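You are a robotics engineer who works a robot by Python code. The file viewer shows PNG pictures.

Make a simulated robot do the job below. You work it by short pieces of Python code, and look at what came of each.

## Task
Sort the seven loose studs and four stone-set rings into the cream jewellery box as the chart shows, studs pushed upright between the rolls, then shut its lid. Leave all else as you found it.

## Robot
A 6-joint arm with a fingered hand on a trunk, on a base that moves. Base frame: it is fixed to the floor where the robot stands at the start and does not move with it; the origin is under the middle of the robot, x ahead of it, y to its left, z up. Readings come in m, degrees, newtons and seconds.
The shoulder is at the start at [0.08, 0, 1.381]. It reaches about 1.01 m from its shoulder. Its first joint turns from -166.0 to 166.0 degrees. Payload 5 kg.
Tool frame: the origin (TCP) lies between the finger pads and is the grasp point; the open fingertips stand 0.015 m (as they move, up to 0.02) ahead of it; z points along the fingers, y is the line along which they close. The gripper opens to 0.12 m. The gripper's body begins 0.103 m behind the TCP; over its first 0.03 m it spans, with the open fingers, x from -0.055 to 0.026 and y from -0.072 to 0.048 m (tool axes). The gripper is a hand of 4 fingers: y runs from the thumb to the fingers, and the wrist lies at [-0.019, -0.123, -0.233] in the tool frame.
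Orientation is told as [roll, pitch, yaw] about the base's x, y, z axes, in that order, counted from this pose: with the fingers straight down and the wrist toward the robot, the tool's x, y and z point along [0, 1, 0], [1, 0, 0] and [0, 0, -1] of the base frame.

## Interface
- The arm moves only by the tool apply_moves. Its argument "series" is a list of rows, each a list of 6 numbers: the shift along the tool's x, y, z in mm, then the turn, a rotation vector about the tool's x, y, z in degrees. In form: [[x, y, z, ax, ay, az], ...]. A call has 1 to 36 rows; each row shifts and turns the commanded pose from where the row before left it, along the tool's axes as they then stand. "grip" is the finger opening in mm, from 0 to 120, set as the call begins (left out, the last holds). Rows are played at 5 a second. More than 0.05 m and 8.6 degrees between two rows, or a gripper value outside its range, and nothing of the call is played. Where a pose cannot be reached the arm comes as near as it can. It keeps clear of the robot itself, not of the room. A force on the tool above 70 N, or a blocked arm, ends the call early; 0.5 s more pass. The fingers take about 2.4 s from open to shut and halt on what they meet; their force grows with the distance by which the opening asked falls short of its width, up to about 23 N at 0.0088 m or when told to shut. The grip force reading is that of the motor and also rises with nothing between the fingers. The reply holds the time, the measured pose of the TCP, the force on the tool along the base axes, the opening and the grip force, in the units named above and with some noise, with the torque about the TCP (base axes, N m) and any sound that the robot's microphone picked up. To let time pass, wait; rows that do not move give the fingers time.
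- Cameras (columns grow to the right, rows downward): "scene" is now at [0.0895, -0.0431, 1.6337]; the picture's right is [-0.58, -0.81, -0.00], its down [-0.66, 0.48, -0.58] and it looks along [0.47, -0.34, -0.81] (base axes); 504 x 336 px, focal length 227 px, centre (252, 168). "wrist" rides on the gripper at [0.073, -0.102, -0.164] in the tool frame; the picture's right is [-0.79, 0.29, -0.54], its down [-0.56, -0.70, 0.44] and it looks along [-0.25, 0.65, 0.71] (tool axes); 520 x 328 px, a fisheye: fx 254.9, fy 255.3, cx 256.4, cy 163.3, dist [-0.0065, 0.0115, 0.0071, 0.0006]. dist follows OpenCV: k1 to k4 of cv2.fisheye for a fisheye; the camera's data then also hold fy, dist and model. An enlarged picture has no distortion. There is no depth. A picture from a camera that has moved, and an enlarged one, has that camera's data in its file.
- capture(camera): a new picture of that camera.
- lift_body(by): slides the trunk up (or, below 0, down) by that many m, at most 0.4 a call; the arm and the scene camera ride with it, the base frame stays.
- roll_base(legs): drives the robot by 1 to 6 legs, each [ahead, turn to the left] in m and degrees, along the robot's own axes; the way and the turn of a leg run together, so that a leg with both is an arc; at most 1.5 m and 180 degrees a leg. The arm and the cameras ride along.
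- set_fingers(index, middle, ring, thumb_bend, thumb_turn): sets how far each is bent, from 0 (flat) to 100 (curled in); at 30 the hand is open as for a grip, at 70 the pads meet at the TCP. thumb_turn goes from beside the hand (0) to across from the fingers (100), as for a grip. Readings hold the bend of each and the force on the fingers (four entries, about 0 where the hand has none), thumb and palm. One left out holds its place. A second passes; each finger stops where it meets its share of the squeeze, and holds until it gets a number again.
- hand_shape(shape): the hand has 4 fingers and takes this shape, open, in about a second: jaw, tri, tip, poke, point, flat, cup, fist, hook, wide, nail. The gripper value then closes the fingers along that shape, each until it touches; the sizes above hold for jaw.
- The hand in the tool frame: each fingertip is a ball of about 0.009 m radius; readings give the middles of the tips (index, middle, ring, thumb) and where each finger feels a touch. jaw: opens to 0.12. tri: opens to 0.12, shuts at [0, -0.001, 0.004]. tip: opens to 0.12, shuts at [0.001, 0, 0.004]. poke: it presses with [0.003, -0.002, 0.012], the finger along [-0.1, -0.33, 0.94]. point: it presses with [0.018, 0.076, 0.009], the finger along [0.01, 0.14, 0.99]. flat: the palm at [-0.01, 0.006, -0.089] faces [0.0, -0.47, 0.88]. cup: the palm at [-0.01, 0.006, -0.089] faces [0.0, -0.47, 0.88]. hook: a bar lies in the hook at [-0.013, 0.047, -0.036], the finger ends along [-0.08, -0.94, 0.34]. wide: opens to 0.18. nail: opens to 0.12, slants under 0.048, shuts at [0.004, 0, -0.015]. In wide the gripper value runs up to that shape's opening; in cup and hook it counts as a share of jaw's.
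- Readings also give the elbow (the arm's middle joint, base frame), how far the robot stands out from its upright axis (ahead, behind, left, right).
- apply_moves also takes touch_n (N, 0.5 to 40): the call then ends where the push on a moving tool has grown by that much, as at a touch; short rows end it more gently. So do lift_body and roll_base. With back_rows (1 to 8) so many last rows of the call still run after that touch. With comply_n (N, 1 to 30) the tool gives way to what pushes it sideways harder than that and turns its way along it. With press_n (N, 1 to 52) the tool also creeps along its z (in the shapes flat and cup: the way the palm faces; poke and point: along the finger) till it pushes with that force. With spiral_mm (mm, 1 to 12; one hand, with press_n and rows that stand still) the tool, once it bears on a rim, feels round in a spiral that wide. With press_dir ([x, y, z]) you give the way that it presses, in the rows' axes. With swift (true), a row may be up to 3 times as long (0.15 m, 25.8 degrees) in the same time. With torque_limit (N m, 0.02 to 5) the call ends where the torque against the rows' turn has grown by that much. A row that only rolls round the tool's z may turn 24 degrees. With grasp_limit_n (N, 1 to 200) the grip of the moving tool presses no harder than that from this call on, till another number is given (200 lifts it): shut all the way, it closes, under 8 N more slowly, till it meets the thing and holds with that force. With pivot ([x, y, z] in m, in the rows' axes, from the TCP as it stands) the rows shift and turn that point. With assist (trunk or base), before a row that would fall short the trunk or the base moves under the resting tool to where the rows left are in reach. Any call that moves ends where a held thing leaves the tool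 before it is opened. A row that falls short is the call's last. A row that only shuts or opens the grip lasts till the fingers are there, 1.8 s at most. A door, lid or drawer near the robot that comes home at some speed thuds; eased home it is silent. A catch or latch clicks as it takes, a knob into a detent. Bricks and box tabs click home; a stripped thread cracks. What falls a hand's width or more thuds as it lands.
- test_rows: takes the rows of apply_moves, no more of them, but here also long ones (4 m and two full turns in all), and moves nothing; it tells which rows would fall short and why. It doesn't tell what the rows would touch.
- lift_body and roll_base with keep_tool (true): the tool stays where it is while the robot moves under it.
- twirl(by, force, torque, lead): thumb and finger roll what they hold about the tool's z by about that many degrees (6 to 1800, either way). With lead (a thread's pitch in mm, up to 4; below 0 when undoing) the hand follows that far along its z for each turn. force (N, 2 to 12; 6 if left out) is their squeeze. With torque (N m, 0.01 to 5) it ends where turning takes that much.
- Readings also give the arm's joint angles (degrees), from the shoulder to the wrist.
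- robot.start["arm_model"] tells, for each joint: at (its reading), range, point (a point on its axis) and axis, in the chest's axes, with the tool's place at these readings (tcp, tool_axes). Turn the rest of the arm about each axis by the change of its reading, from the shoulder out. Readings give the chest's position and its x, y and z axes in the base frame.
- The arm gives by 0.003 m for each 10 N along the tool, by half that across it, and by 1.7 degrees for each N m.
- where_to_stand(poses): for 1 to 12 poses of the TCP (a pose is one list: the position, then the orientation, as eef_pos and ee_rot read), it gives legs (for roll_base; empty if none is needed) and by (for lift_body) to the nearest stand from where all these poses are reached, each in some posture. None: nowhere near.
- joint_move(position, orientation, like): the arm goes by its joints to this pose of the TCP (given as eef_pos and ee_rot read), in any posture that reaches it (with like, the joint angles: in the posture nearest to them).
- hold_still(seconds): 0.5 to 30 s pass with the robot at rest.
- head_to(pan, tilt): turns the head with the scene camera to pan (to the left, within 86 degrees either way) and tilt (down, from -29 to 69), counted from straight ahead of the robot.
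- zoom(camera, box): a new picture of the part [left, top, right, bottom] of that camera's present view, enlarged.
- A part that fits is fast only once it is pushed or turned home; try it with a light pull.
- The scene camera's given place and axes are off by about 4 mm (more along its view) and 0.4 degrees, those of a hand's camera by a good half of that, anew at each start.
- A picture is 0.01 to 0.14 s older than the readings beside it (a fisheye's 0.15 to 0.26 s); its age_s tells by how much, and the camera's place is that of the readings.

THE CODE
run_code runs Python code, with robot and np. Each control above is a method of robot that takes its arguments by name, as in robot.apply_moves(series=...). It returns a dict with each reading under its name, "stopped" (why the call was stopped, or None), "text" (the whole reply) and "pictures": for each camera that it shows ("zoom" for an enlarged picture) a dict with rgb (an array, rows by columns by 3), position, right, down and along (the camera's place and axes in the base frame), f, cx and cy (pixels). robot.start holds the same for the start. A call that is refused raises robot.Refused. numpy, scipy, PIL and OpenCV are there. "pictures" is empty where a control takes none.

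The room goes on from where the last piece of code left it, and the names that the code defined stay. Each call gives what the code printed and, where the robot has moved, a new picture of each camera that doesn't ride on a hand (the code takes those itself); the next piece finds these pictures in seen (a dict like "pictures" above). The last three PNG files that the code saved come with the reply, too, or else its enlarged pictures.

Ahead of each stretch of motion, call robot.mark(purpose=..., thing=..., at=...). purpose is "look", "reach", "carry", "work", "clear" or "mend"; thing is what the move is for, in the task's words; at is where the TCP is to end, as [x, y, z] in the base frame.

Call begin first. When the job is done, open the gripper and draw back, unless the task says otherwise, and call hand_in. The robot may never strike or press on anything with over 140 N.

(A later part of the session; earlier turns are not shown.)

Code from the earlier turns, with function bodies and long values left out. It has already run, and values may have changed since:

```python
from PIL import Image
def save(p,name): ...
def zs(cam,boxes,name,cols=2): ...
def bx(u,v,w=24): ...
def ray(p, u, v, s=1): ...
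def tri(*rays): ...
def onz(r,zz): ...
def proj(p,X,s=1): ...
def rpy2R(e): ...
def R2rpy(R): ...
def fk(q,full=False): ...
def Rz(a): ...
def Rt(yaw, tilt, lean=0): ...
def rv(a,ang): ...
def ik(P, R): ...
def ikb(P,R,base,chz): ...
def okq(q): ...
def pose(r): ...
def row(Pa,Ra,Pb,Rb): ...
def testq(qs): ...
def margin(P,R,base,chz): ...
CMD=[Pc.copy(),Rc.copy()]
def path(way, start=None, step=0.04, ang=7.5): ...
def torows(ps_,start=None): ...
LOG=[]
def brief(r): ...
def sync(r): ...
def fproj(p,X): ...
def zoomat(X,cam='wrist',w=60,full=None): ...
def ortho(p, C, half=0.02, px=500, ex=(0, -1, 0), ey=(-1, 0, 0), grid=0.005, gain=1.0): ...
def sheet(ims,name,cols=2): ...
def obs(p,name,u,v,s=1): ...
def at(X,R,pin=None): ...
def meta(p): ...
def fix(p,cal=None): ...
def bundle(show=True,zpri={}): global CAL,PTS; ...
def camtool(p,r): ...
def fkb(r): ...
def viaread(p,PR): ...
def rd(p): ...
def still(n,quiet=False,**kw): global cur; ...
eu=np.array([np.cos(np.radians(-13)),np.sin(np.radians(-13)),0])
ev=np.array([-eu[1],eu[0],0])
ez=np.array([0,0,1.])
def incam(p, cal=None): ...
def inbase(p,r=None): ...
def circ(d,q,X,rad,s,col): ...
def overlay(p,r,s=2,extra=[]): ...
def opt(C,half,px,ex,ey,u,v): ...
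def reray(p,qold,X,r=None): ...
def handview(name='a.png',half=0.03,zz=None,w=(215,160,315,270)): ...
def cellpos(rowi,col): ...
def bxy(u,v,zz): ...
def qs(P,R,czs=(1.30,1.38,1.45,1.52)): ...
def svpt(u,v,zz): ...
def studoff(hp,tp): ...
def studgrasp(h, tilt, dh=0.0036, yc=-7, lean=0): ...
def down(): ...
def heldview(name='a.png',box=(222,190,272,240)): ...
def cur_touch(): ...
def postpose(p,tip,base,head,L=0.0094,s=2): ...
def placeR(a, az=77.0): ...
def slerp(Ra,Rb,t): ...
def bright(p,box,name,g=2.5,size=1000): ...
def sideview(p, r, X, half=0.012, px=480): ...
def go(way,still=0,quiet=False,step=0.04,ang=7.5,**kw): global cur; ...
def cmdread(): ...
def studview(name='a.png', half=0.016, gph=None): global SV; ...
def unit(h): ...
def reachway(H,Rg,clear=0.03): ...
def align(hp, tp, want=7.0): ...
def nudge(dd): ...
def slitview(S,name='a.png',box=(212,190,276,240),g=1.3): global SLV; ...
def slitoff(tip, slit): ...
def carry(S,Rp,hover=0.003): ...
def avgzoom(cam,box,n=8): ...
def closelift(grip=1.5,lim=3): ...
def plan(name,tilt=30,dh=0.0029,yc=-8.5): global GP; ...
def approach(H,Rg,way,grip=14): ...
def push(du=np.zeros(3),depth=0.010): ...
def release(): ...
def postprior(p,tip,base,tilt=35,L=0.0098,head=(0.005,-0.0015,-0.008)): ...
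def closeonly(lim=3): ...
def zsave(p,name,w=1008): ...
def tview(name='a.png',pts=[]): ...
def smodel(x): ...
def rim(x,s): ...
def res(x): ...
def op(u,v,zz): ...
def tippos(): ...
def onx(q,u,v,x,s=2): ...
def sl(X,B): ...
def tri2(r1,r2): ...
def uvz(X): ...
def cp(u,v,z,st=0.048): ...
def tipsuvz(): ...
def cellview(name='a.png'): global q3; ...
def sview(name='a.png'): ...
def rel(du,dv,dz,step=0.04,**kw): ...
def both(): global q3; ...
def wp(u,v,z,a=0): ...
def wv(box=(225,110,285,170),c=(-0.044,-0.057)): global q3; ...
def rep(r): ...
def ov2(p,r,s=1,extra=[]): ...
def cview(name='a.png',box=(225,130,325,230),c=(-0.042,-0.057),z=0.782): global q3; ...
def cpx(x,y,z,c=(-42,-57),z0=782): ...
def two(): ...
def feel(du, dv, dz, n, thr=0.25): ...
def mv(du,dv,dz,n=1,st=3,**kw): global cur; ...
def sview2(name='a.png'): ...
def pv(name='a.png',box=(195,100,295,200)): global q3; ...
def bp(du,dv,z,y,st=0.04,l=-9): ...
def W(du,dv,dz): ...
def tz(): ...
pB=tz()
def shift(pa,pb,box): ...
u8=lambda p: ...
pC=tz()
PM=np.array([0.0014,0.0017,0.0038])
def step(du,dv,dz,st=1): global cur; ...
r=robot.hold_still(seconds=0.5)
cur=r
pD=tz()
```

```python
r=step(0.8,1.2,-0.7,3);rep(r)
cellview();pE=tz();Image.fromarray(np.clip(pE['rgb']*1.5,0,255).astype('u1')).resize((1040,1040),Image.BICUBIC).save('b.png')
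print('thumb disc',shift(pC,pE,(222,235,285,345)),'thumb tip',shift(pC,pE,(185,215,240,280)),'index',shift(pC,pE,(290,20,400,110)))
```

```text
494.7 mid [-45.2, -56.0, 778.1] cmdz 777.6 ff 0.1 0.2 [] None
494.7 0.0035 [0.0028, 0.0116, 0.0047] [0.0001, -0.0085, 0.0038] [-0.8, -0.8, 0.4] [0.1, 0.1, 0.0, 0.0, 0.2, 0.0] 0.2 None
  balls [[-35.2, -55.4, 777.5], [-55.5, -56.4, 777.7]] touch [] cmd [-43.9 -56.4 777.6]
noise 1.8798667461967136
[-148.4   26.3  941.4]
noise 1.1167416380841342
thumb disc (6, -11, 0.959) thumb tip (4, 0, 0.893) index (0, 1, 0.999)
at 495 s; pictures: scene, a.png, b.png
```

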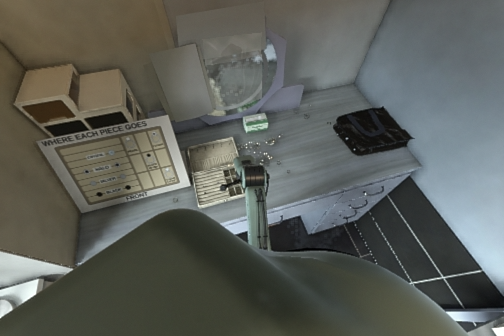

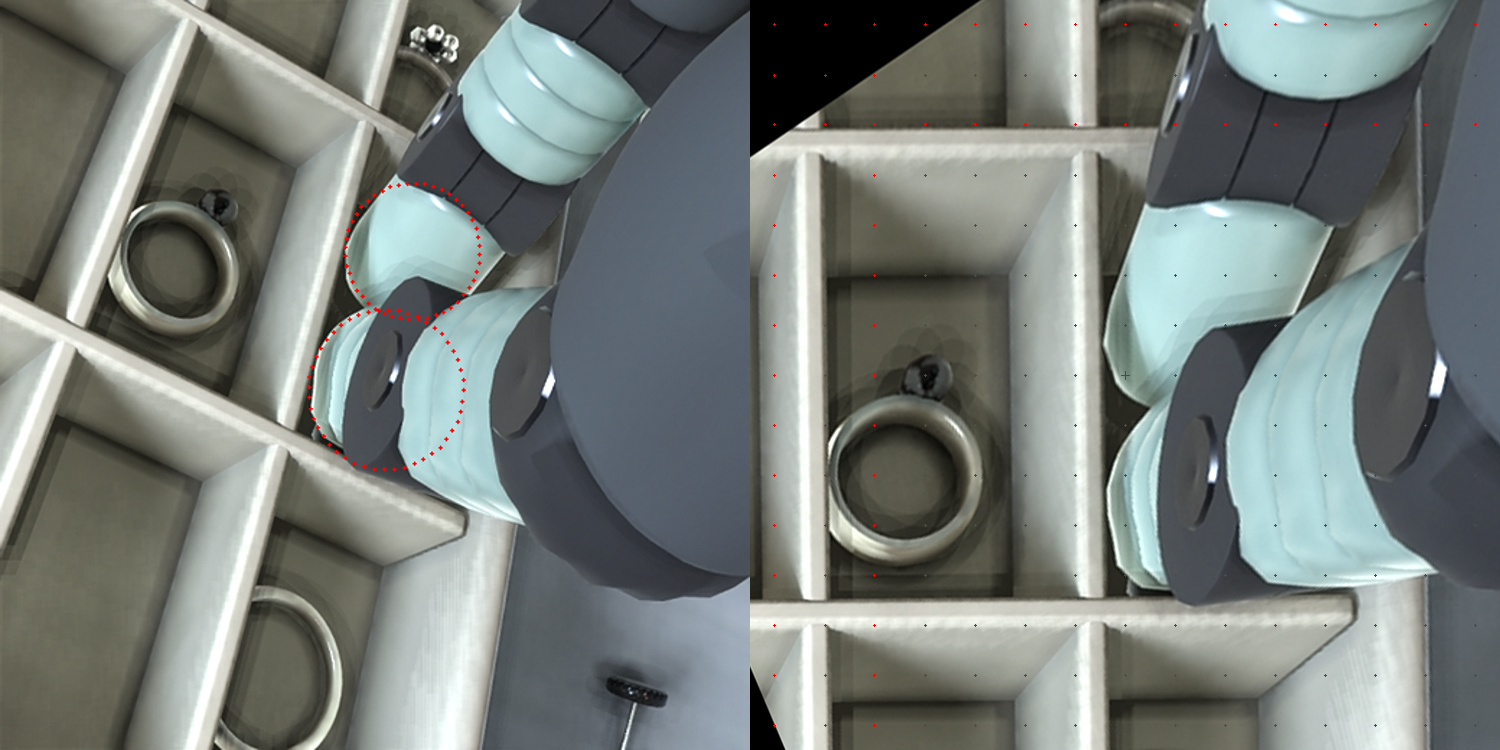

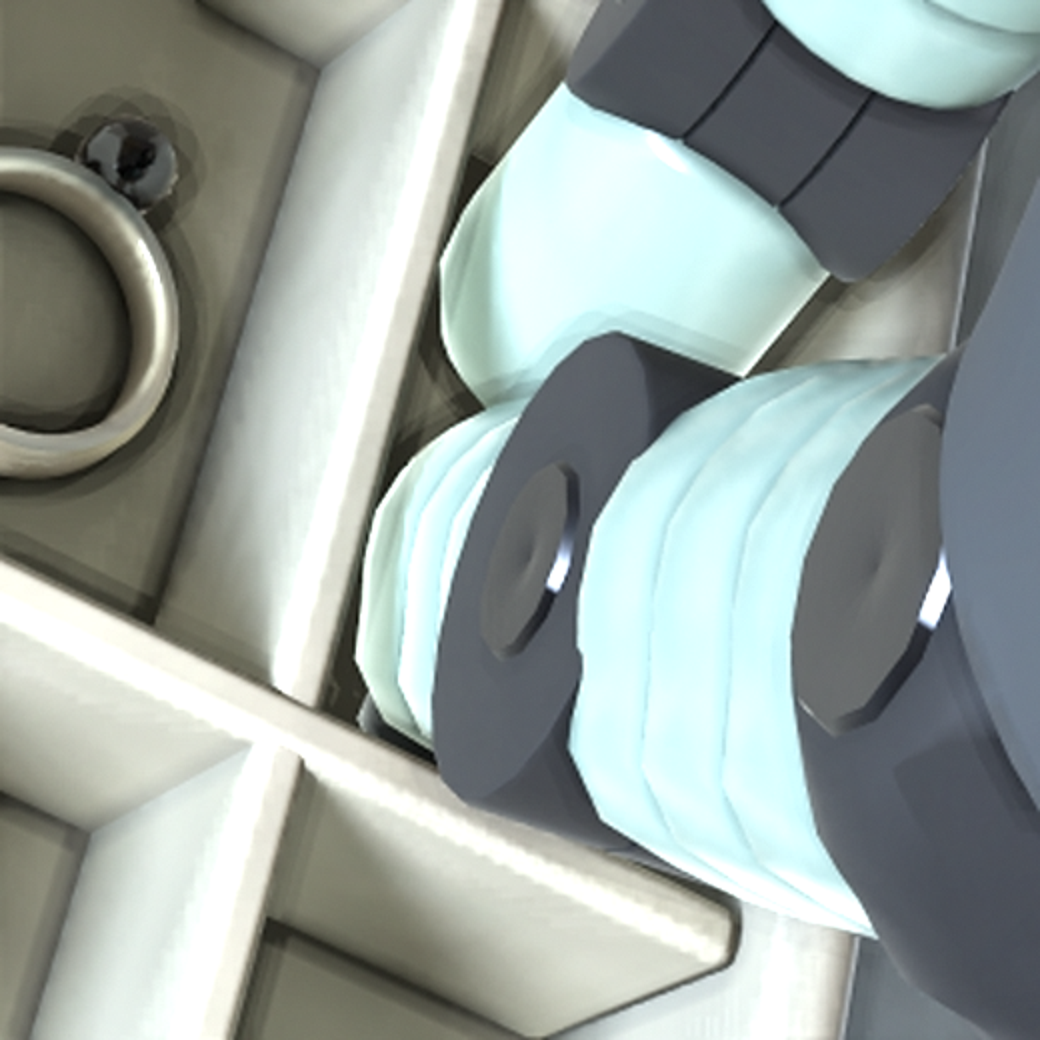

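```python
r=step(0,0,-0.9,2);rep(r)
pF=tz();Image.fromarray(np.clip(pF['rgb']*1.5,0,255).astype('u1')).resize((1040,1040),Image.BICUBIC).save('b.png')
print('thumb disc',shift(pE,pF,(228,225,291,335)),'thumb tip',shift(pE,pF,(185,215,240,280)),'index',shift(pE,pF,(290,20,400,110)),'ring',shift(pE,pF,(20,50,100,130)))
```

```text
495.4 mid [-44.2, -55.1, 776.5] cmdz 776.7 ff 0.9 0.6 [(0, [-30.3, -55.0, 778.8]), (3, [-52.4, -55.2, 777.1])] None
495.4 0.0036 [0.0028, 0.0116, 0.0047] [0.0001, -0.0085, 0.0038] [-0.1, 0.6, 0.4] [0.9, 0.1, 0.0, 0.0, 0.6, 0.0] 0.9 None
  balls [[-34.2, -54.6, 775.9], [-54.4, -55.6, 776.1]] touch [[-30.3, -55.0, 778.8], [-52.4, -55.2, 777.1]] cmd [-43.9 -56.4 776.7]
noise 1.7574922341267307
thumb disc (1, -10, 0.973) thumb tip (113, -11, 0.746) index (-1, 2, 0.999) ring (9, 2, 0.988)
at 495 s; pictures: scene, b.png
```

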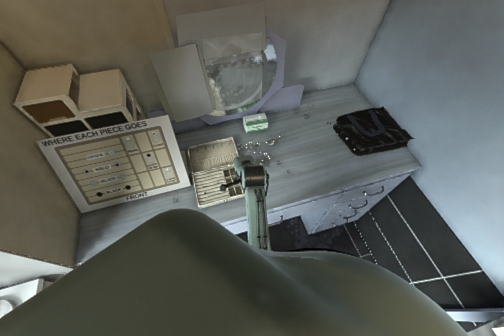

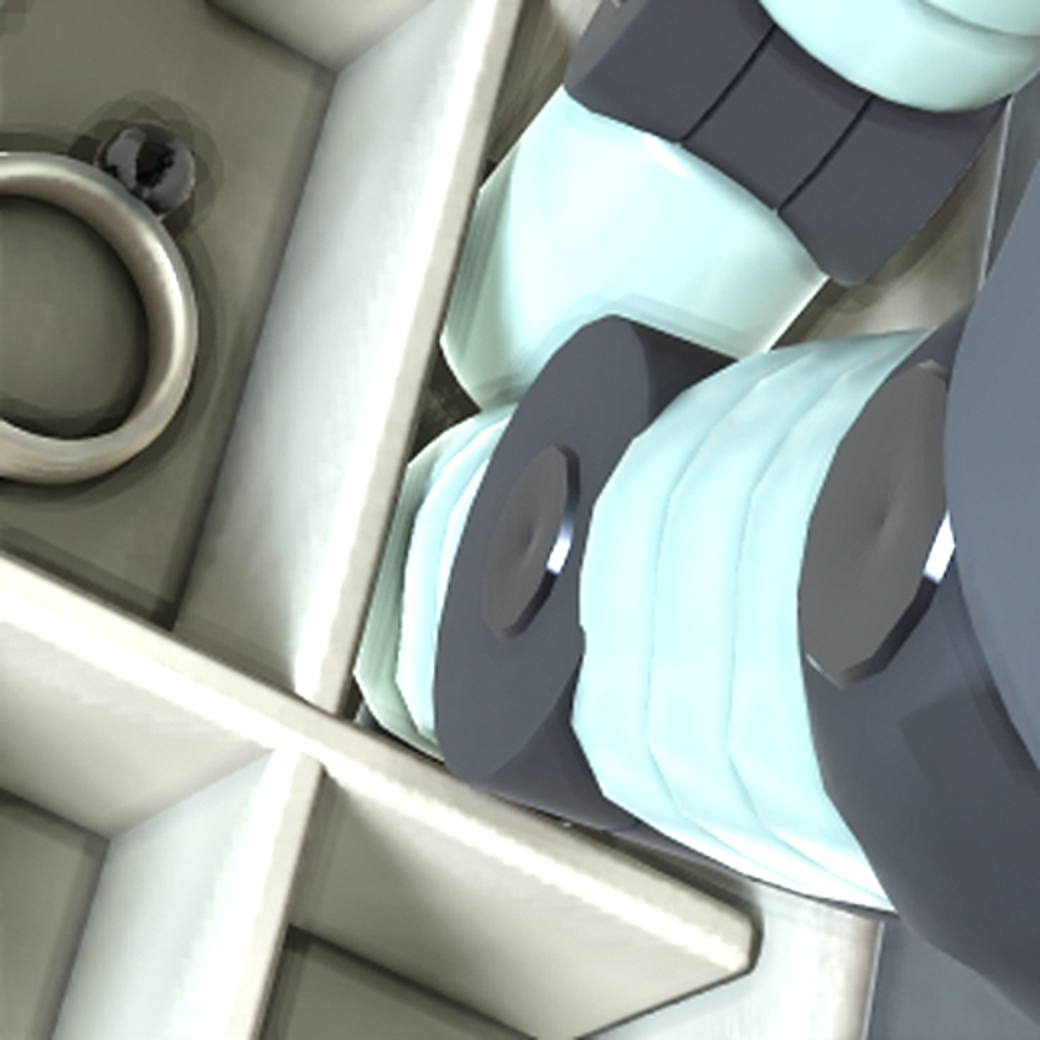

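```python
P0=CMD[0].copy();R_=CMD[1].copy()
pts=[(0,0,5),(0,0,22),(0,-2,33),(-5,-24,34),(-24,-62,26),(-44,-95,12),(-51,-104,3),(-51,-104,-1.5)]
rows=torows([W(*p) for p in pts])+[[0]*6]*2
robot.mark(purpose='mend',thing='crystal stud',at=[float(x) for x in W(*pts[-1])[0]])
r1=robot.set_fingers(thumb_bend=72.3)
r=robot.apply_moves(series=rows);LOG.append(r1);cur=r1;rep(r1);cur=r;LOG.append(r);CMD[0]=W(*pts[-1])[0];rep(r)
p=avgzoom('wrist',[195,165,305,275],1);overlay(dict(p,rgb=np.clip(p['rgb']*1.2,0,255).astype('u1')),cur,2,extra=cur_touch()).save('a.png')
p5=sview2('b.png')
```

```text
496.3 0.0038 [0.0021, 0.0099, 0.0055] [0.0002, -0.0074, -0.0001] [-0.9, -0.3, 1.0] [0.5, 0.0, 0.0, 0.1, 0.0, 0.1] 1.0 None
  balls [[-36.1, -55.3, 775.1], [-53.7, -55.7, 780.0]] touch [[-24.6, -54.7, 781.1]] cmd [-43.9 -56.4 776.7]
498.4 0.004 [0.0021, 0.0106, 0.0051] [0.0008, -0.0076, 0.0005] [-0.7, 0.3, 1.0] [0.0, 0.0, 0.1, 0.0, 0.0, 0.0] 0.1 None
  balls [[-86.2, -159.4, 775.2], [-104.6, -159.0, 779.1]] touch [] cmd [ -94.9 -160.4  775.2]
noise 0.0
noise 1.1272825768977992
[-505.3   39.8 1599.2]
at 498 s; pictures: scene, a.png, b.png
```

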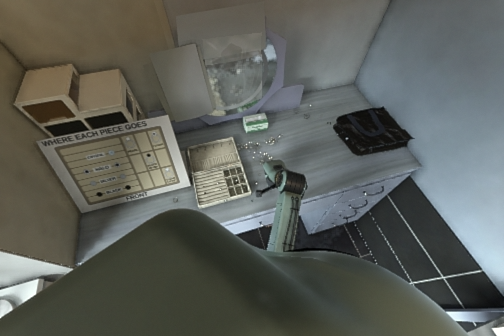

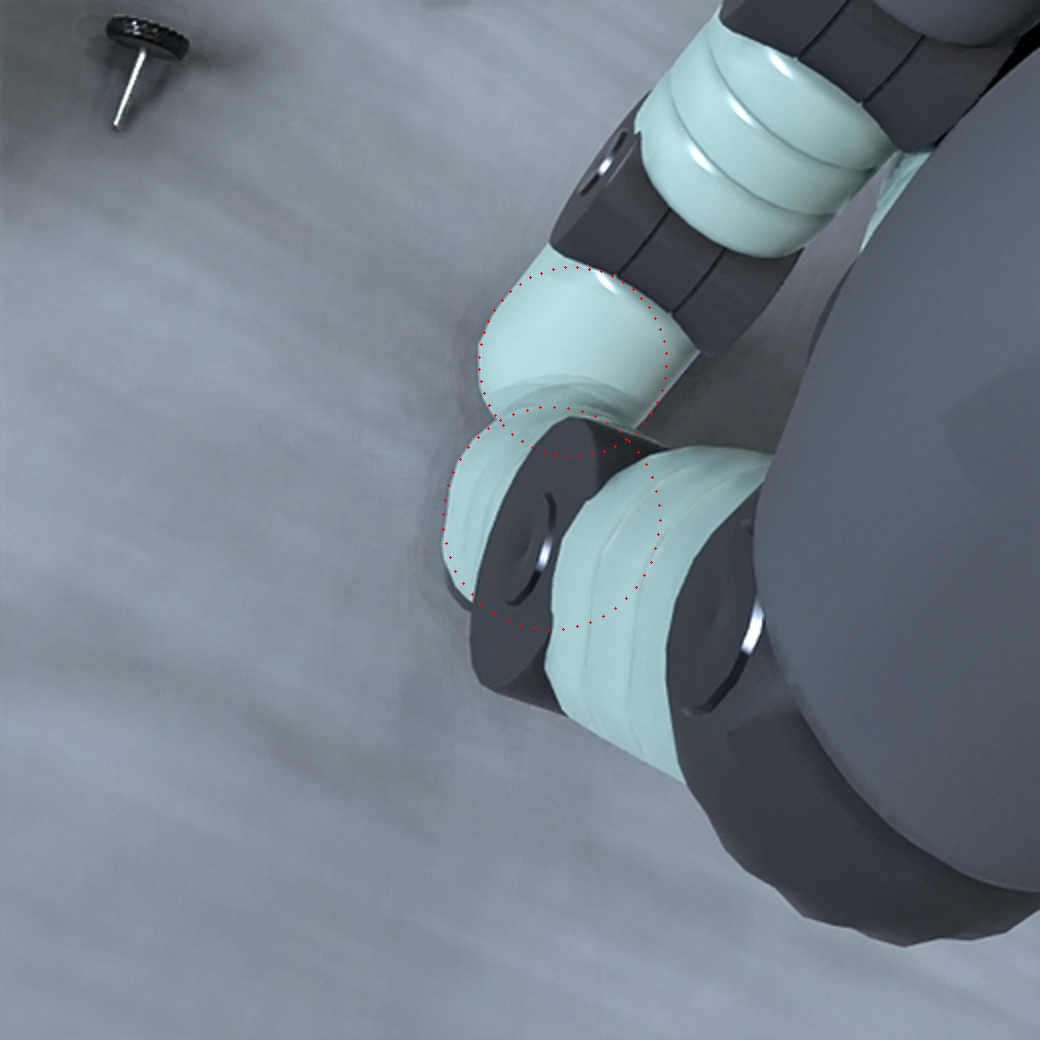

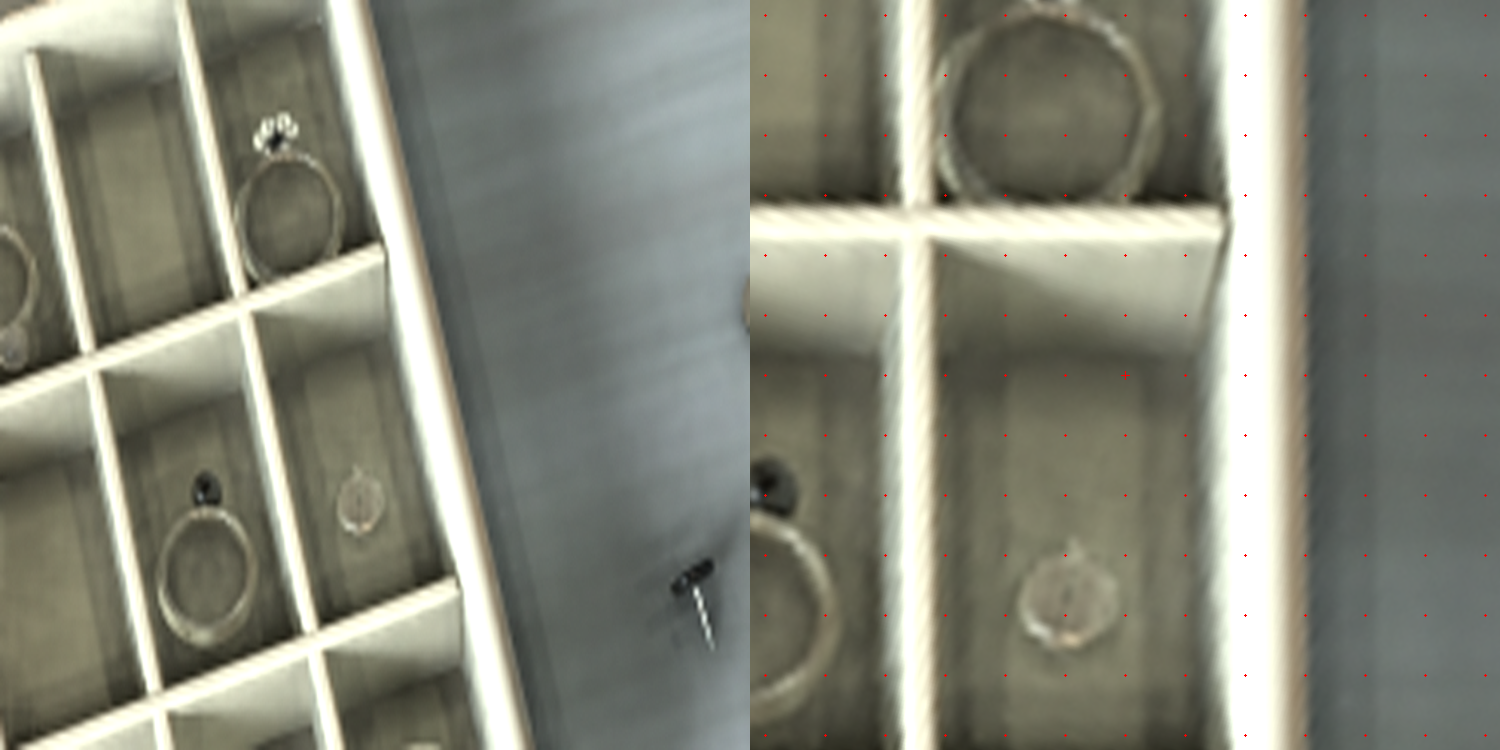

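```python
PM=np.array([0.0015,-0.0068,0.0045]);Rc=Rt(-18,0,-1)
robot.mark(purpose='mend',thing='crystal stud',at=[float(x) for x in cp(-44.6,-56.3,777)[0]])
r=go([(CMD[0]+0.012*ez,CMD[1],0.02),cp(-80,-130,803,0.03),cp(-50,-70,806,0.03),cp(-44.6,-56.5,798,0.01)],still=2,quiet=True,grip=0,grasp_limit_n=200);rep(r)
r=robot.set_fingers(thumb_bend=66.3);cur=r;LOG.append(r)
r=robot.hold_still(seconds=0.6);cur=r;LOG.append(r);rep(r);print(r['bend'])
pG=tz()
print('thumb disc',shift(pB,pG,(222,245,285,355)),'thumb tip',shift(pB,pG,(170,225,240,300)),'index',shift(pB,pG,(290,20,400,110)))
cellview();sheet([Image.fromarray(u8(pB)['rgb']).resize((750,750)),overlay(u8(pG),cur,1).resize((750,750))],'b.png')
```

```text
500.8 0.0 [0.0027, 0.0044, 0.0048] [-0.0008, -0.0086, 0.0034] [0.2, 0.4, 0.8] [0.0, 0.1, 0.0, 0.0, 0.0, 0.0] 23.0 None
  balls [[-32.6, -54.3, 799.2], [-45.9, -56.6, 800.3]] touch [] cmd [-44.3 -55.7 798.5]
502.3 0.001 [0.007, -0.0154, -0.0031] [-0.0046, -0.0226, 0.0046] [-1.1, 0.3, -0.3] [0.0, 0.0, 0.1, 0.1, 0.1, 0.1] 0.0 None
  balls [[-52.3, -48.2, 806.6], [-60.4, -59.2, 798.8]] touch [] cmd [-44.3 -55.7 798.5]
[75.0, 100.0, 100.0, 70.0, 100.0]
noise 2.0385666881383893
thumb disc (-4, 126, 0.844) thumb tip (187, 79, 0.747) index (-56, 144, 0.98)
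noise 1.0992782503987268
[-136.1   27.5  964.9]
at 502 s; pictures: scene, a.png, b.png
```

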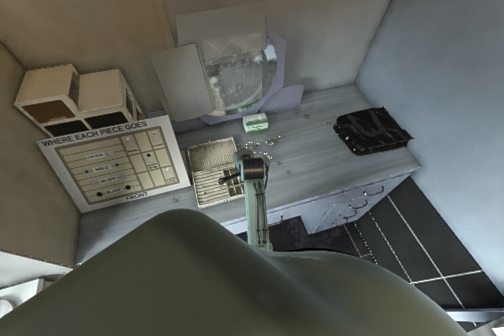

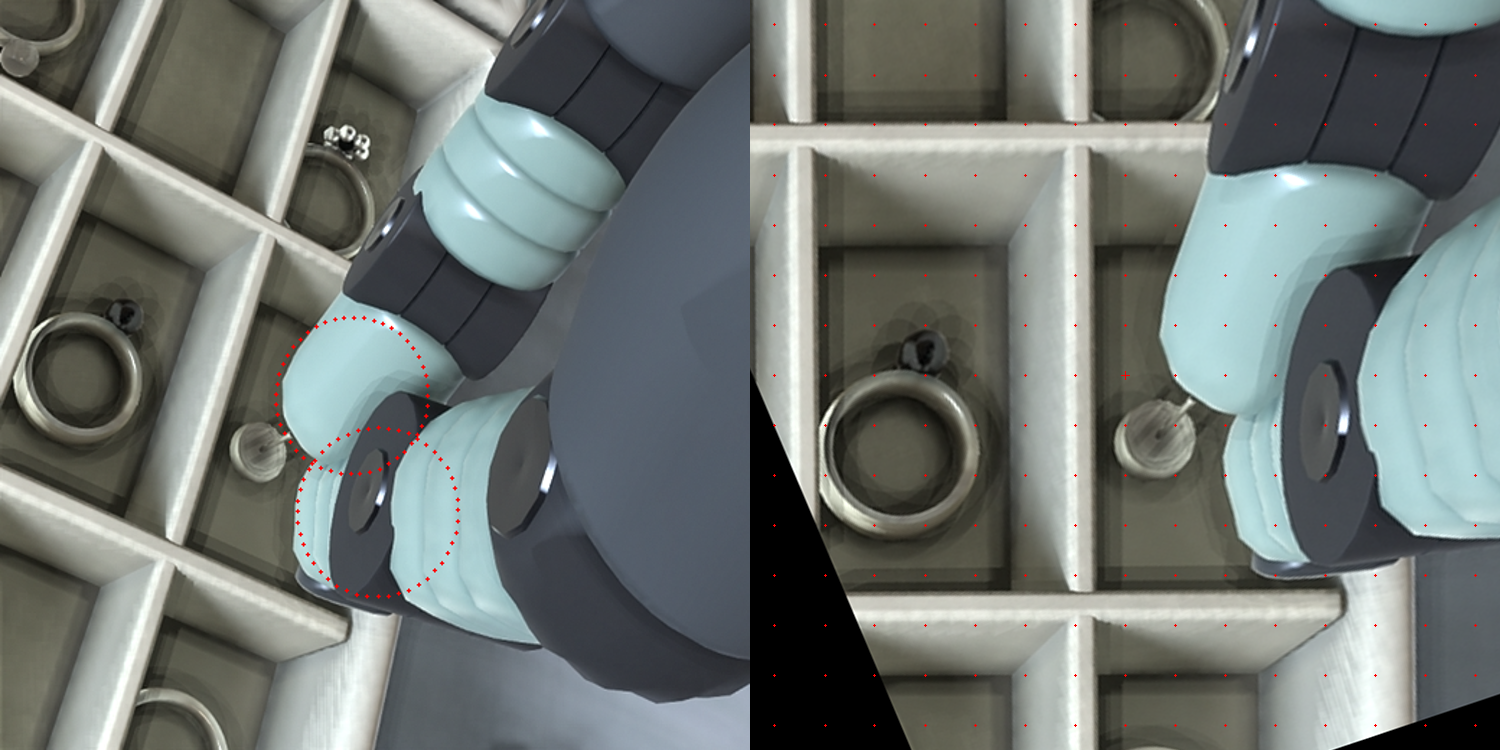

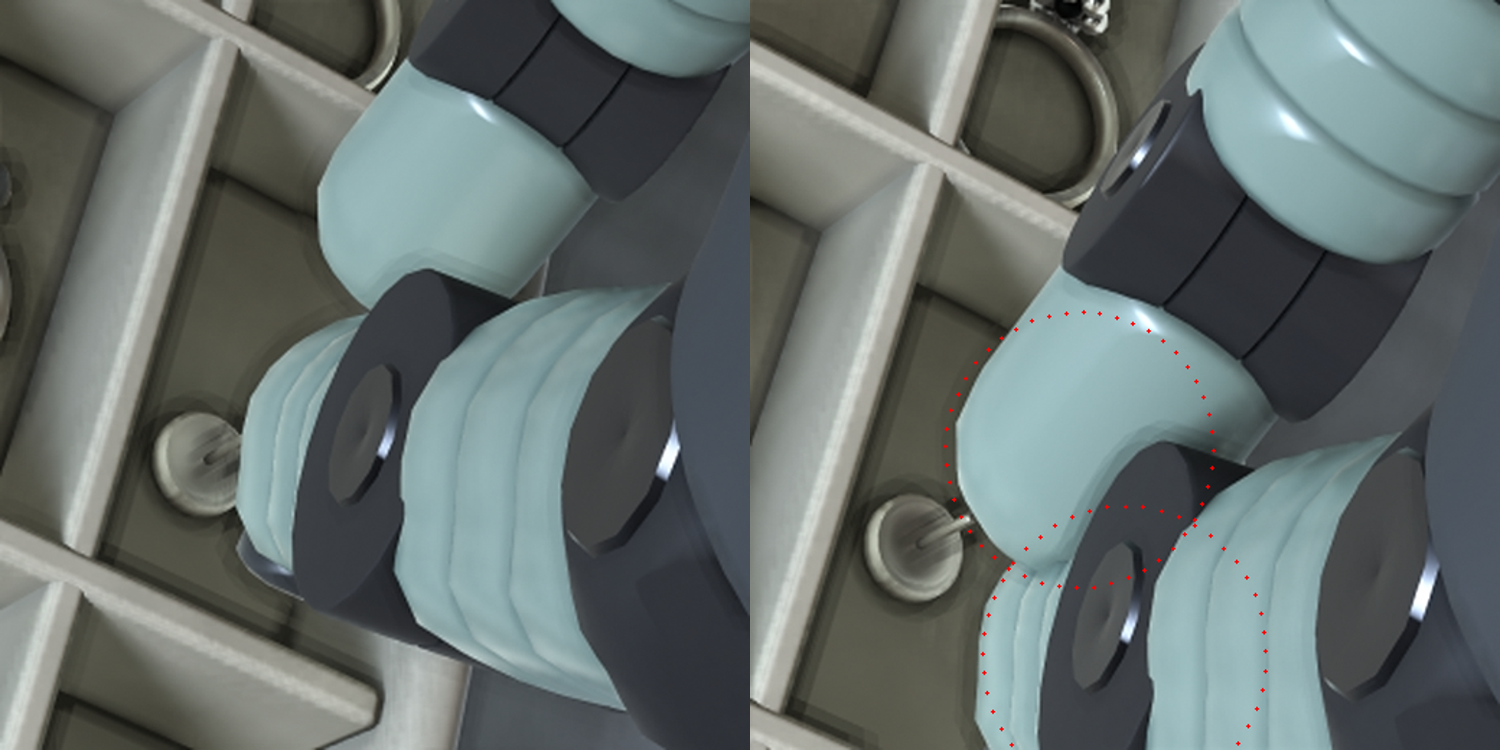

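```python
r=still(1,quiet=True,grip=6,grasp_limit_n=200);rep(r)
r=still(3,quiet=True,grip=0,grasp_limit_n=1.2);rep(r)
pH=tz();print('index',shift(pB,pH,(290,20,400,110)),'thumb tip',shift(pB,pH,(170,225,240,300)),'disc',shift(pB,pH,(222,245,285,355)))
r=robot.set_fingers(thumb_bend=68.3);cur=r;LOG.append(r)
r=robot.hold_still(seconds=0.6);cur=r;LOG.append(r);rep(r);print(r['bend'])
pG=tz()
print('thumb disc',shift(pB,pG,(222,245,285,355)),'thumb tip',shift(pB,pG,(170,225,240,300)),'index',shift(pB,pG,(290,20,400,110)))
cellview();sheet([Image.fromarray(u8(pH)['rgb']).resize((750,750)),overlay(u8(pG),cur,1).resize((750,750))],'b.png')
```

```text
503.1 0.005 [0.001, 0.0121, 0.0046] [-0.0002, -0.0128, 0.0037] [0.6, -0.1, 0.1] [0.0, 0.1, 0.1, 0.0, 0.1, 0.0] 0.1 None
  balls [[-25.3, -56.8, 799.6], [-50.2, -55.7, 799.9]] touch [] cmd [-44.3 -55.7 798.5]
504.3 0.0 [0.0032, 0.0073, 0.0048] [-0.0006, -0.0089, 0.0036] [0.0, -1.2, -0.3] [0.1, 0.0, 0.0, 0.0, 0.1, 0.0] 1.5 None
  balls [[-29.9, -54.1, 799.2], [-46.4, -56.5, 800.1]] touch [] cmd [-44.3 -55.7 798.5]
noise 3.1785678684040986
index (-21, 41, 0.986) thumb tip (7, -9, 0.926) disc (8, -14, 0.987)
505.8 0.0039 [0.0025, 0.0056, 0.0049] [-0.001, -0.0132, 0.0037] [0.9, -0.2, -0.4] [0.1, 0.1, 0.0, 0.0, 0.0, 0.1] 0.1 None
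  balls [[-31.6, -54.7, 799.1], [-50.7, -56.5, 799.9]] touch [] cmd [-44.3 -55.7 798.5]
[70.0, 94.0, 97.0, 69.0, 100.0]
noise 2.1784229069901184
thumb disc (-3, 26, 0.98) thumb tip (-3, 25, 0.992) index (-24, 48, 0.99)
noise 7.64387434321831
[-136.1   27.5  964.9]
at 506 s; pictures: scene, a.png, b.png
```

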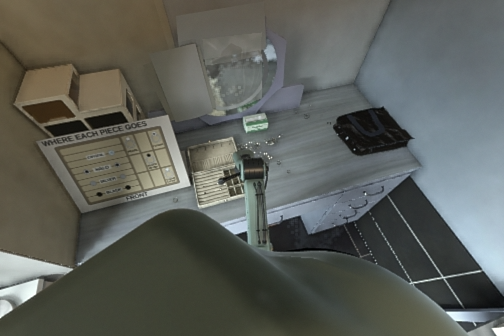

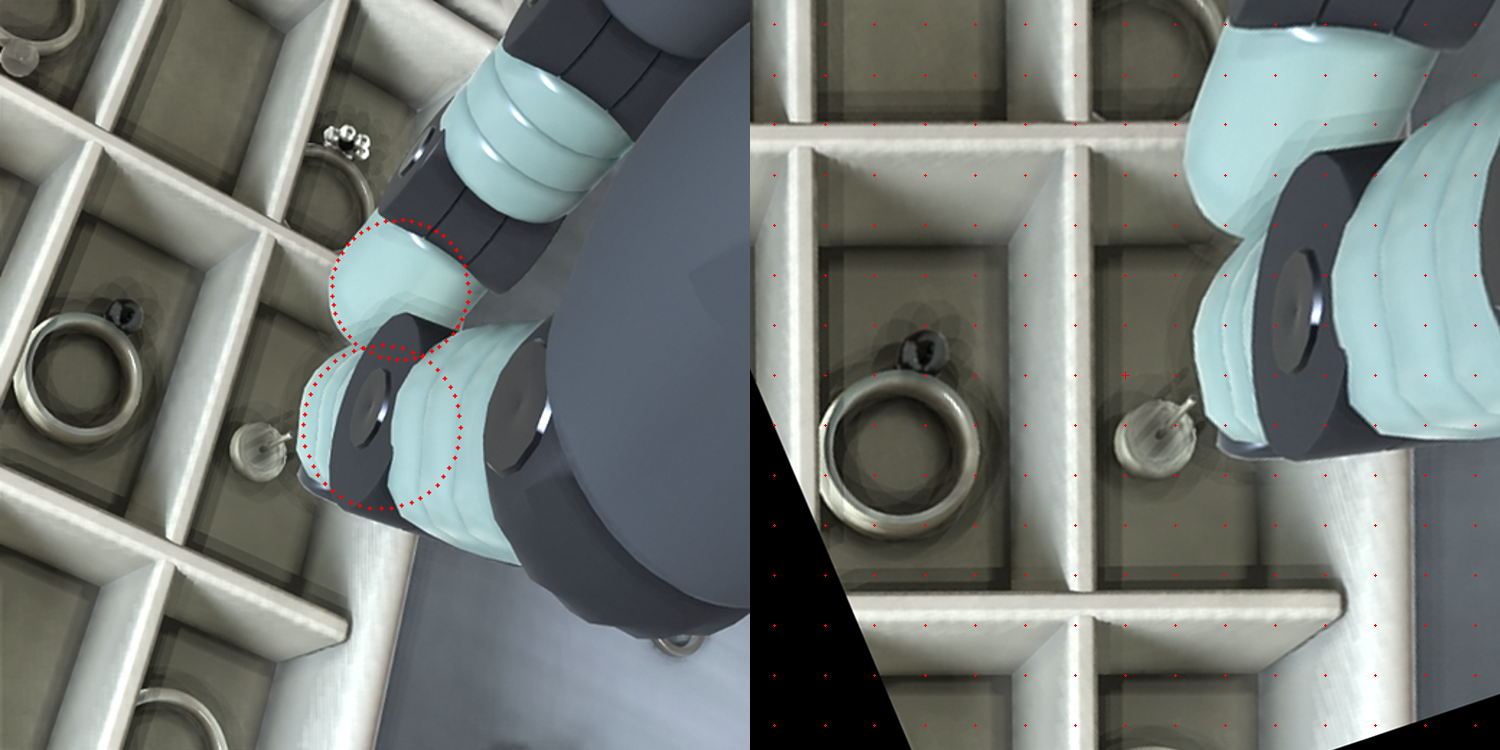

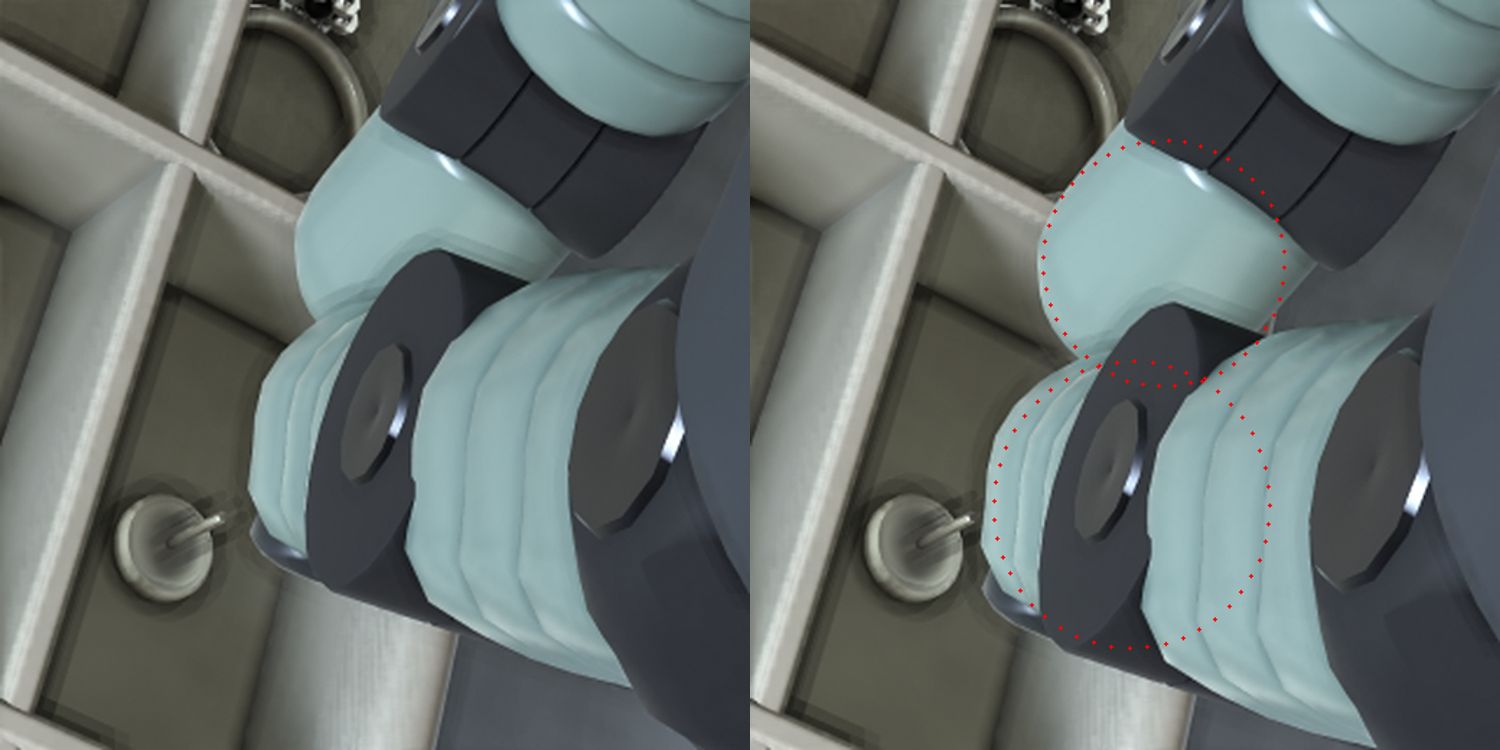

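```python
r=robot.set_fingers(thumb_bend=67.7);cur=r;LOG.append(r)
PM=np.array([0.0013,-0.0041,0.0043])
r=mv(-3.7,-0.5,-6,2,0);r=mv(0,0,-6,2,3);tipsuvz();cellview();pG2=tz()
print('thumb disc',shift(pG,pG2,(219,271,282,381)),'index',shift(pG,pG2,(266,68,376,158)))
```

```text
507.5 I [-35.8, -55.6, 793.8] M [-47.8, -67.0, 856.7] d 65.0 bend [70.0, 94.0] ff [0.0, 0.1, 0.0, 0.0, 0.1, 0.1] F [0.2, 1.1, 0.1] stop None
508.5 I [-36.0, -54.9, 788.3] M [-48.1, -66.3, 851.2] d 65.0 bend [70.0, 94.0] ff [0.0, 0.1, 0.0, 0.0, 0.0, 0.0] F [-0.9, 0.0, -0.2] stop None
   meanF uvz [-0.05 -0.05  0.08]
  balls [[-36.0, -54.9, 788.3], [-55.4, -56.1, 788.9]] touch [] cmd [-45.3 -56.6 786.7]
noise 1.139976129452027
[-140.2   27.   954.4]
noise 2.6572000175473094
thumb disc (-3, 16, 0.988) index (-1, 2, 0.999)
at 509 s; pictures: scene, a.png
```

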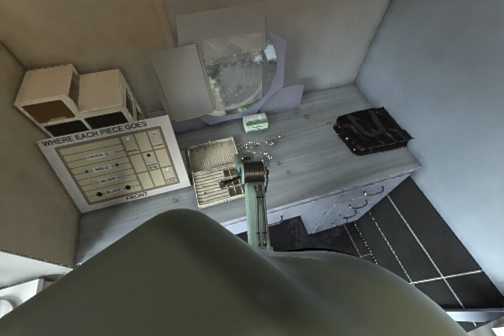

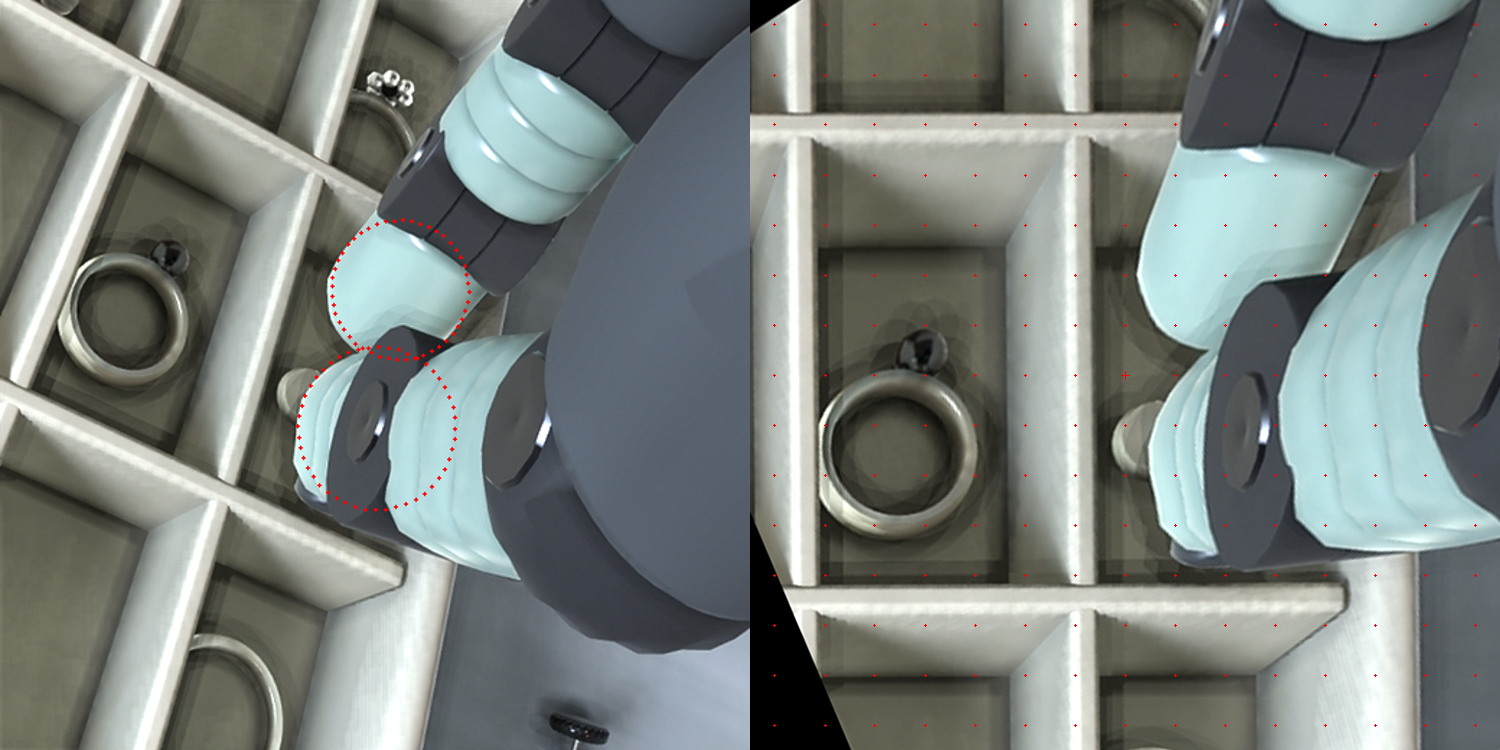

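```python
r=mv(2.2,-0.2,-3.5,2,0);r=step(0,0,-2.5,0)
for k in range(6):
    r=step(0,0,-0.9,0)
    if min(r['finger forces'][0],r['finger forces'][4])>0.4 or max(r['finger forces'])>2: break
r=still(2,quiet=True);rep(r);cellview();pI=tz()
print('thumb disc',shift(pG2,pI,(216,287,279,397)),'index',shift(pG2,pI,(266,68,376,158)))
```

```text
509.3 I [-33.1, -55.9, 784.6] M [-45.2, -67.4, 847.5] d 65.0 bend [70.0, 94.0] ff [0.0, 0.0, 0.0, 0.0, 0.0, 0.1] F [-1.2, -0.1, -1.3] stop None
510.0 mid [-43.1, -56.9, 780.9] cmdz 780.7 ff 0.0 0.0 [] None
510.3 mid [-43.1, -57.0, 780.9] cmdz 779.8 ff 0.0 0.0 [] None
510.9 mid [-44.0, -56.7, 780.4] cmdz 778.9 ff 0.0 0.0 [] None
511.2 mid [-43.9, -56.7, 780.5] cmdz 778.0 ff 0.1 0.1 [] None
511.7 mid [-43.1, -57.7, 777.1] cmdz 777.1 ff 0.0 0.0 [] None
512.4 mid [-43.6, -56.9, 775.3] cmdz 776.2 ff 0.4 0.5 [(0, [-29.3, -56.9, 778.8]), (3, [-61.7, -57.6, 778.4])] None
512.9 mid [-43.9, -56.7, 774.9] cmdz 775.3 ff 1.2 1.5 [(0, [-28.3, -55.6, 779.7]), (3, [-62.2, -56.1, 780.0])] None
513.3 0.0039 [0.0028, 0.0044, 0.0053] [0.0006, -0.0134, 0.0039] [0.3, -0.3, 1.1] [0.9, 0.0, 0.0, 0.0, 1.5, 0.1] 0.6 None
  balls [[-35.3, -56.0, 774.1], [-53.2, -56.6, 775.1]] touch [[-28.4, -55.4, 779.5], [-62.6, -55.9, 780.0]] cmd [-43.1 -56.8 775.3]
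noise 1.1146012718775653
[-138.5   25.3  940.6]
noise 1.1206236434994168
thumb disc (-5, 0, 0.974) index (-1, 3, 0.999)
at 513 s; pictures: scene, a.png
```

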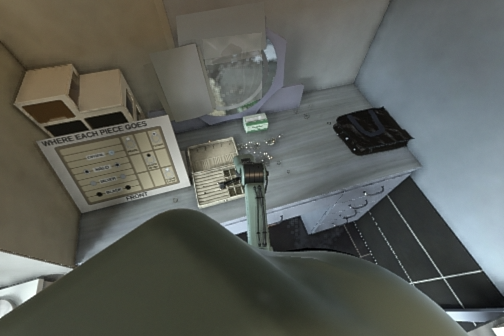

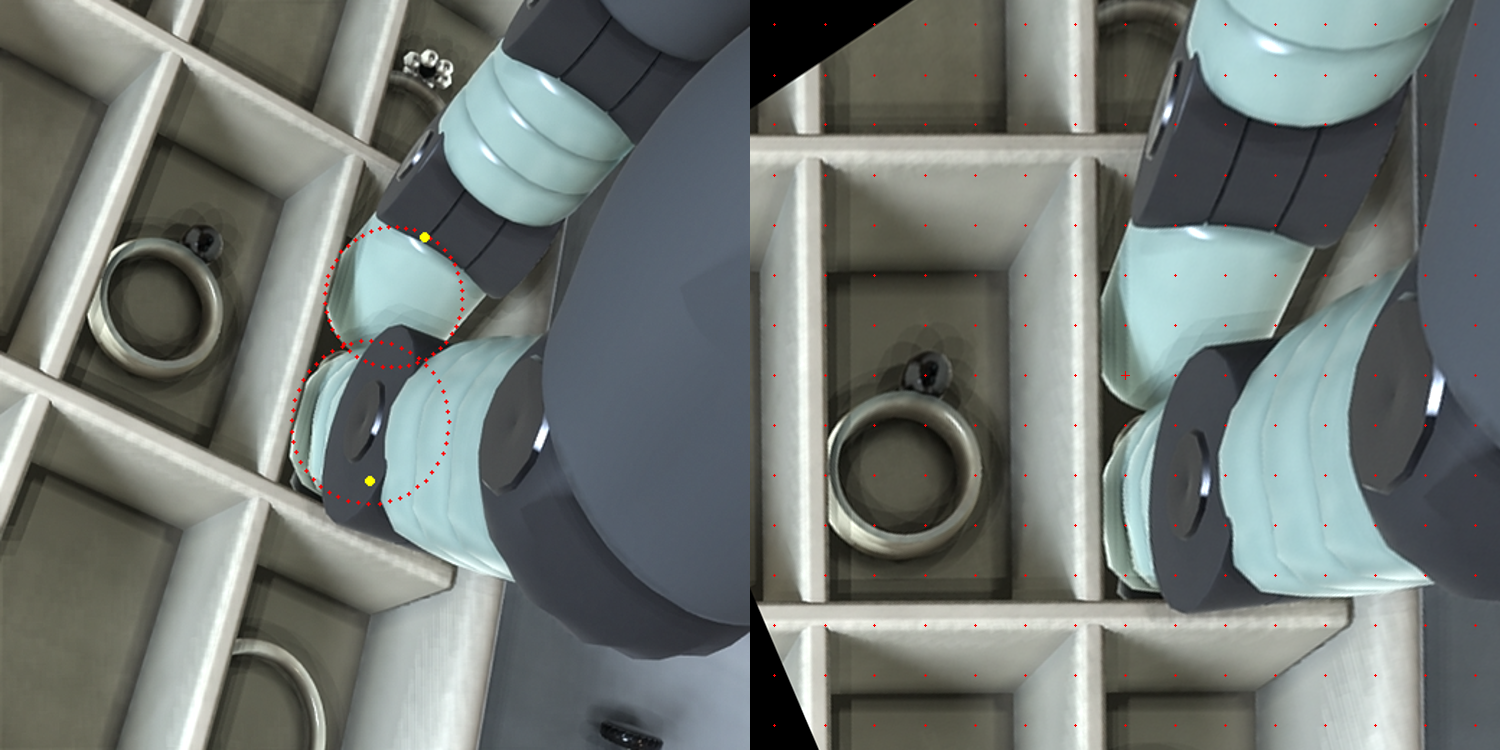

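```python
P0=CMD[0].copy();R_=CMD[1].copy()
pts=[(0,0,5),(0,0,22),(0,-2,33),(-5,-24,34),(-24,-62,26),(-44,-95,12),(-51,-104,3),(-51,-104,-1.0)]
rows=torows([W(*p) for p in pts])+[[0]*6]*2
robot.mark(purpose='mend',thing='crystal stud',at=[float(x) for x in W(*pts[-1])[0]])
r1=robot.set_fingers(thumb_bend=69.1)
r=robot.apply_moves(series=rows);LOG.append(r1);cur=r1;rep(r1);cur=r;LOG.append(r);CMD[0]=W(*pts[-1])[0];rep(r)
p=avgzoom('wrist',[195,165,305,275],1);overlay(dict(p,rgb=np.clip(p['rgb']*1.2,0,255).astype('u1')),cur,2,extra=cur_touch()).save('a.png')
p5=sview2('b.png')
```

```text
514.2 0.0035 [0.0031, 0.0057, 0.0054] [0.0006, -0.0134, 0.0039] [1.4, 0.3, 1.3] [0.8, 0.0, 0.1, 0.0, 1.2, 0.1] 0.9 None
  balls [[-34.2, -55.7, 773.9], [-53.5, -56.5, 775.0]] touch [[-33.8, -55.2, 777.8], [-53.0, -55.4, 769.3]] cmd [-43.1 -56.8 775.3]
516.3 0.0034 [0.0031, 0.0057, 0.0054] [-0.0007, -0.0128, 0.0043] [-0.8, 0.2, 0.0] [0.1, 0.0, 0.0, 0.0, 0.2, 0.0] 0.0 None
  balls [[-86.3, -159.2, 774.5], [-105.1, -161.4, 775.2]] touch [] cmd [ -94.1 -160.8  774.3]
noise 0.0
noise 1.129824212605144
[-505.5   39.9 1599.2]
at 516 s; pictures: scene, a.png, b.png
```

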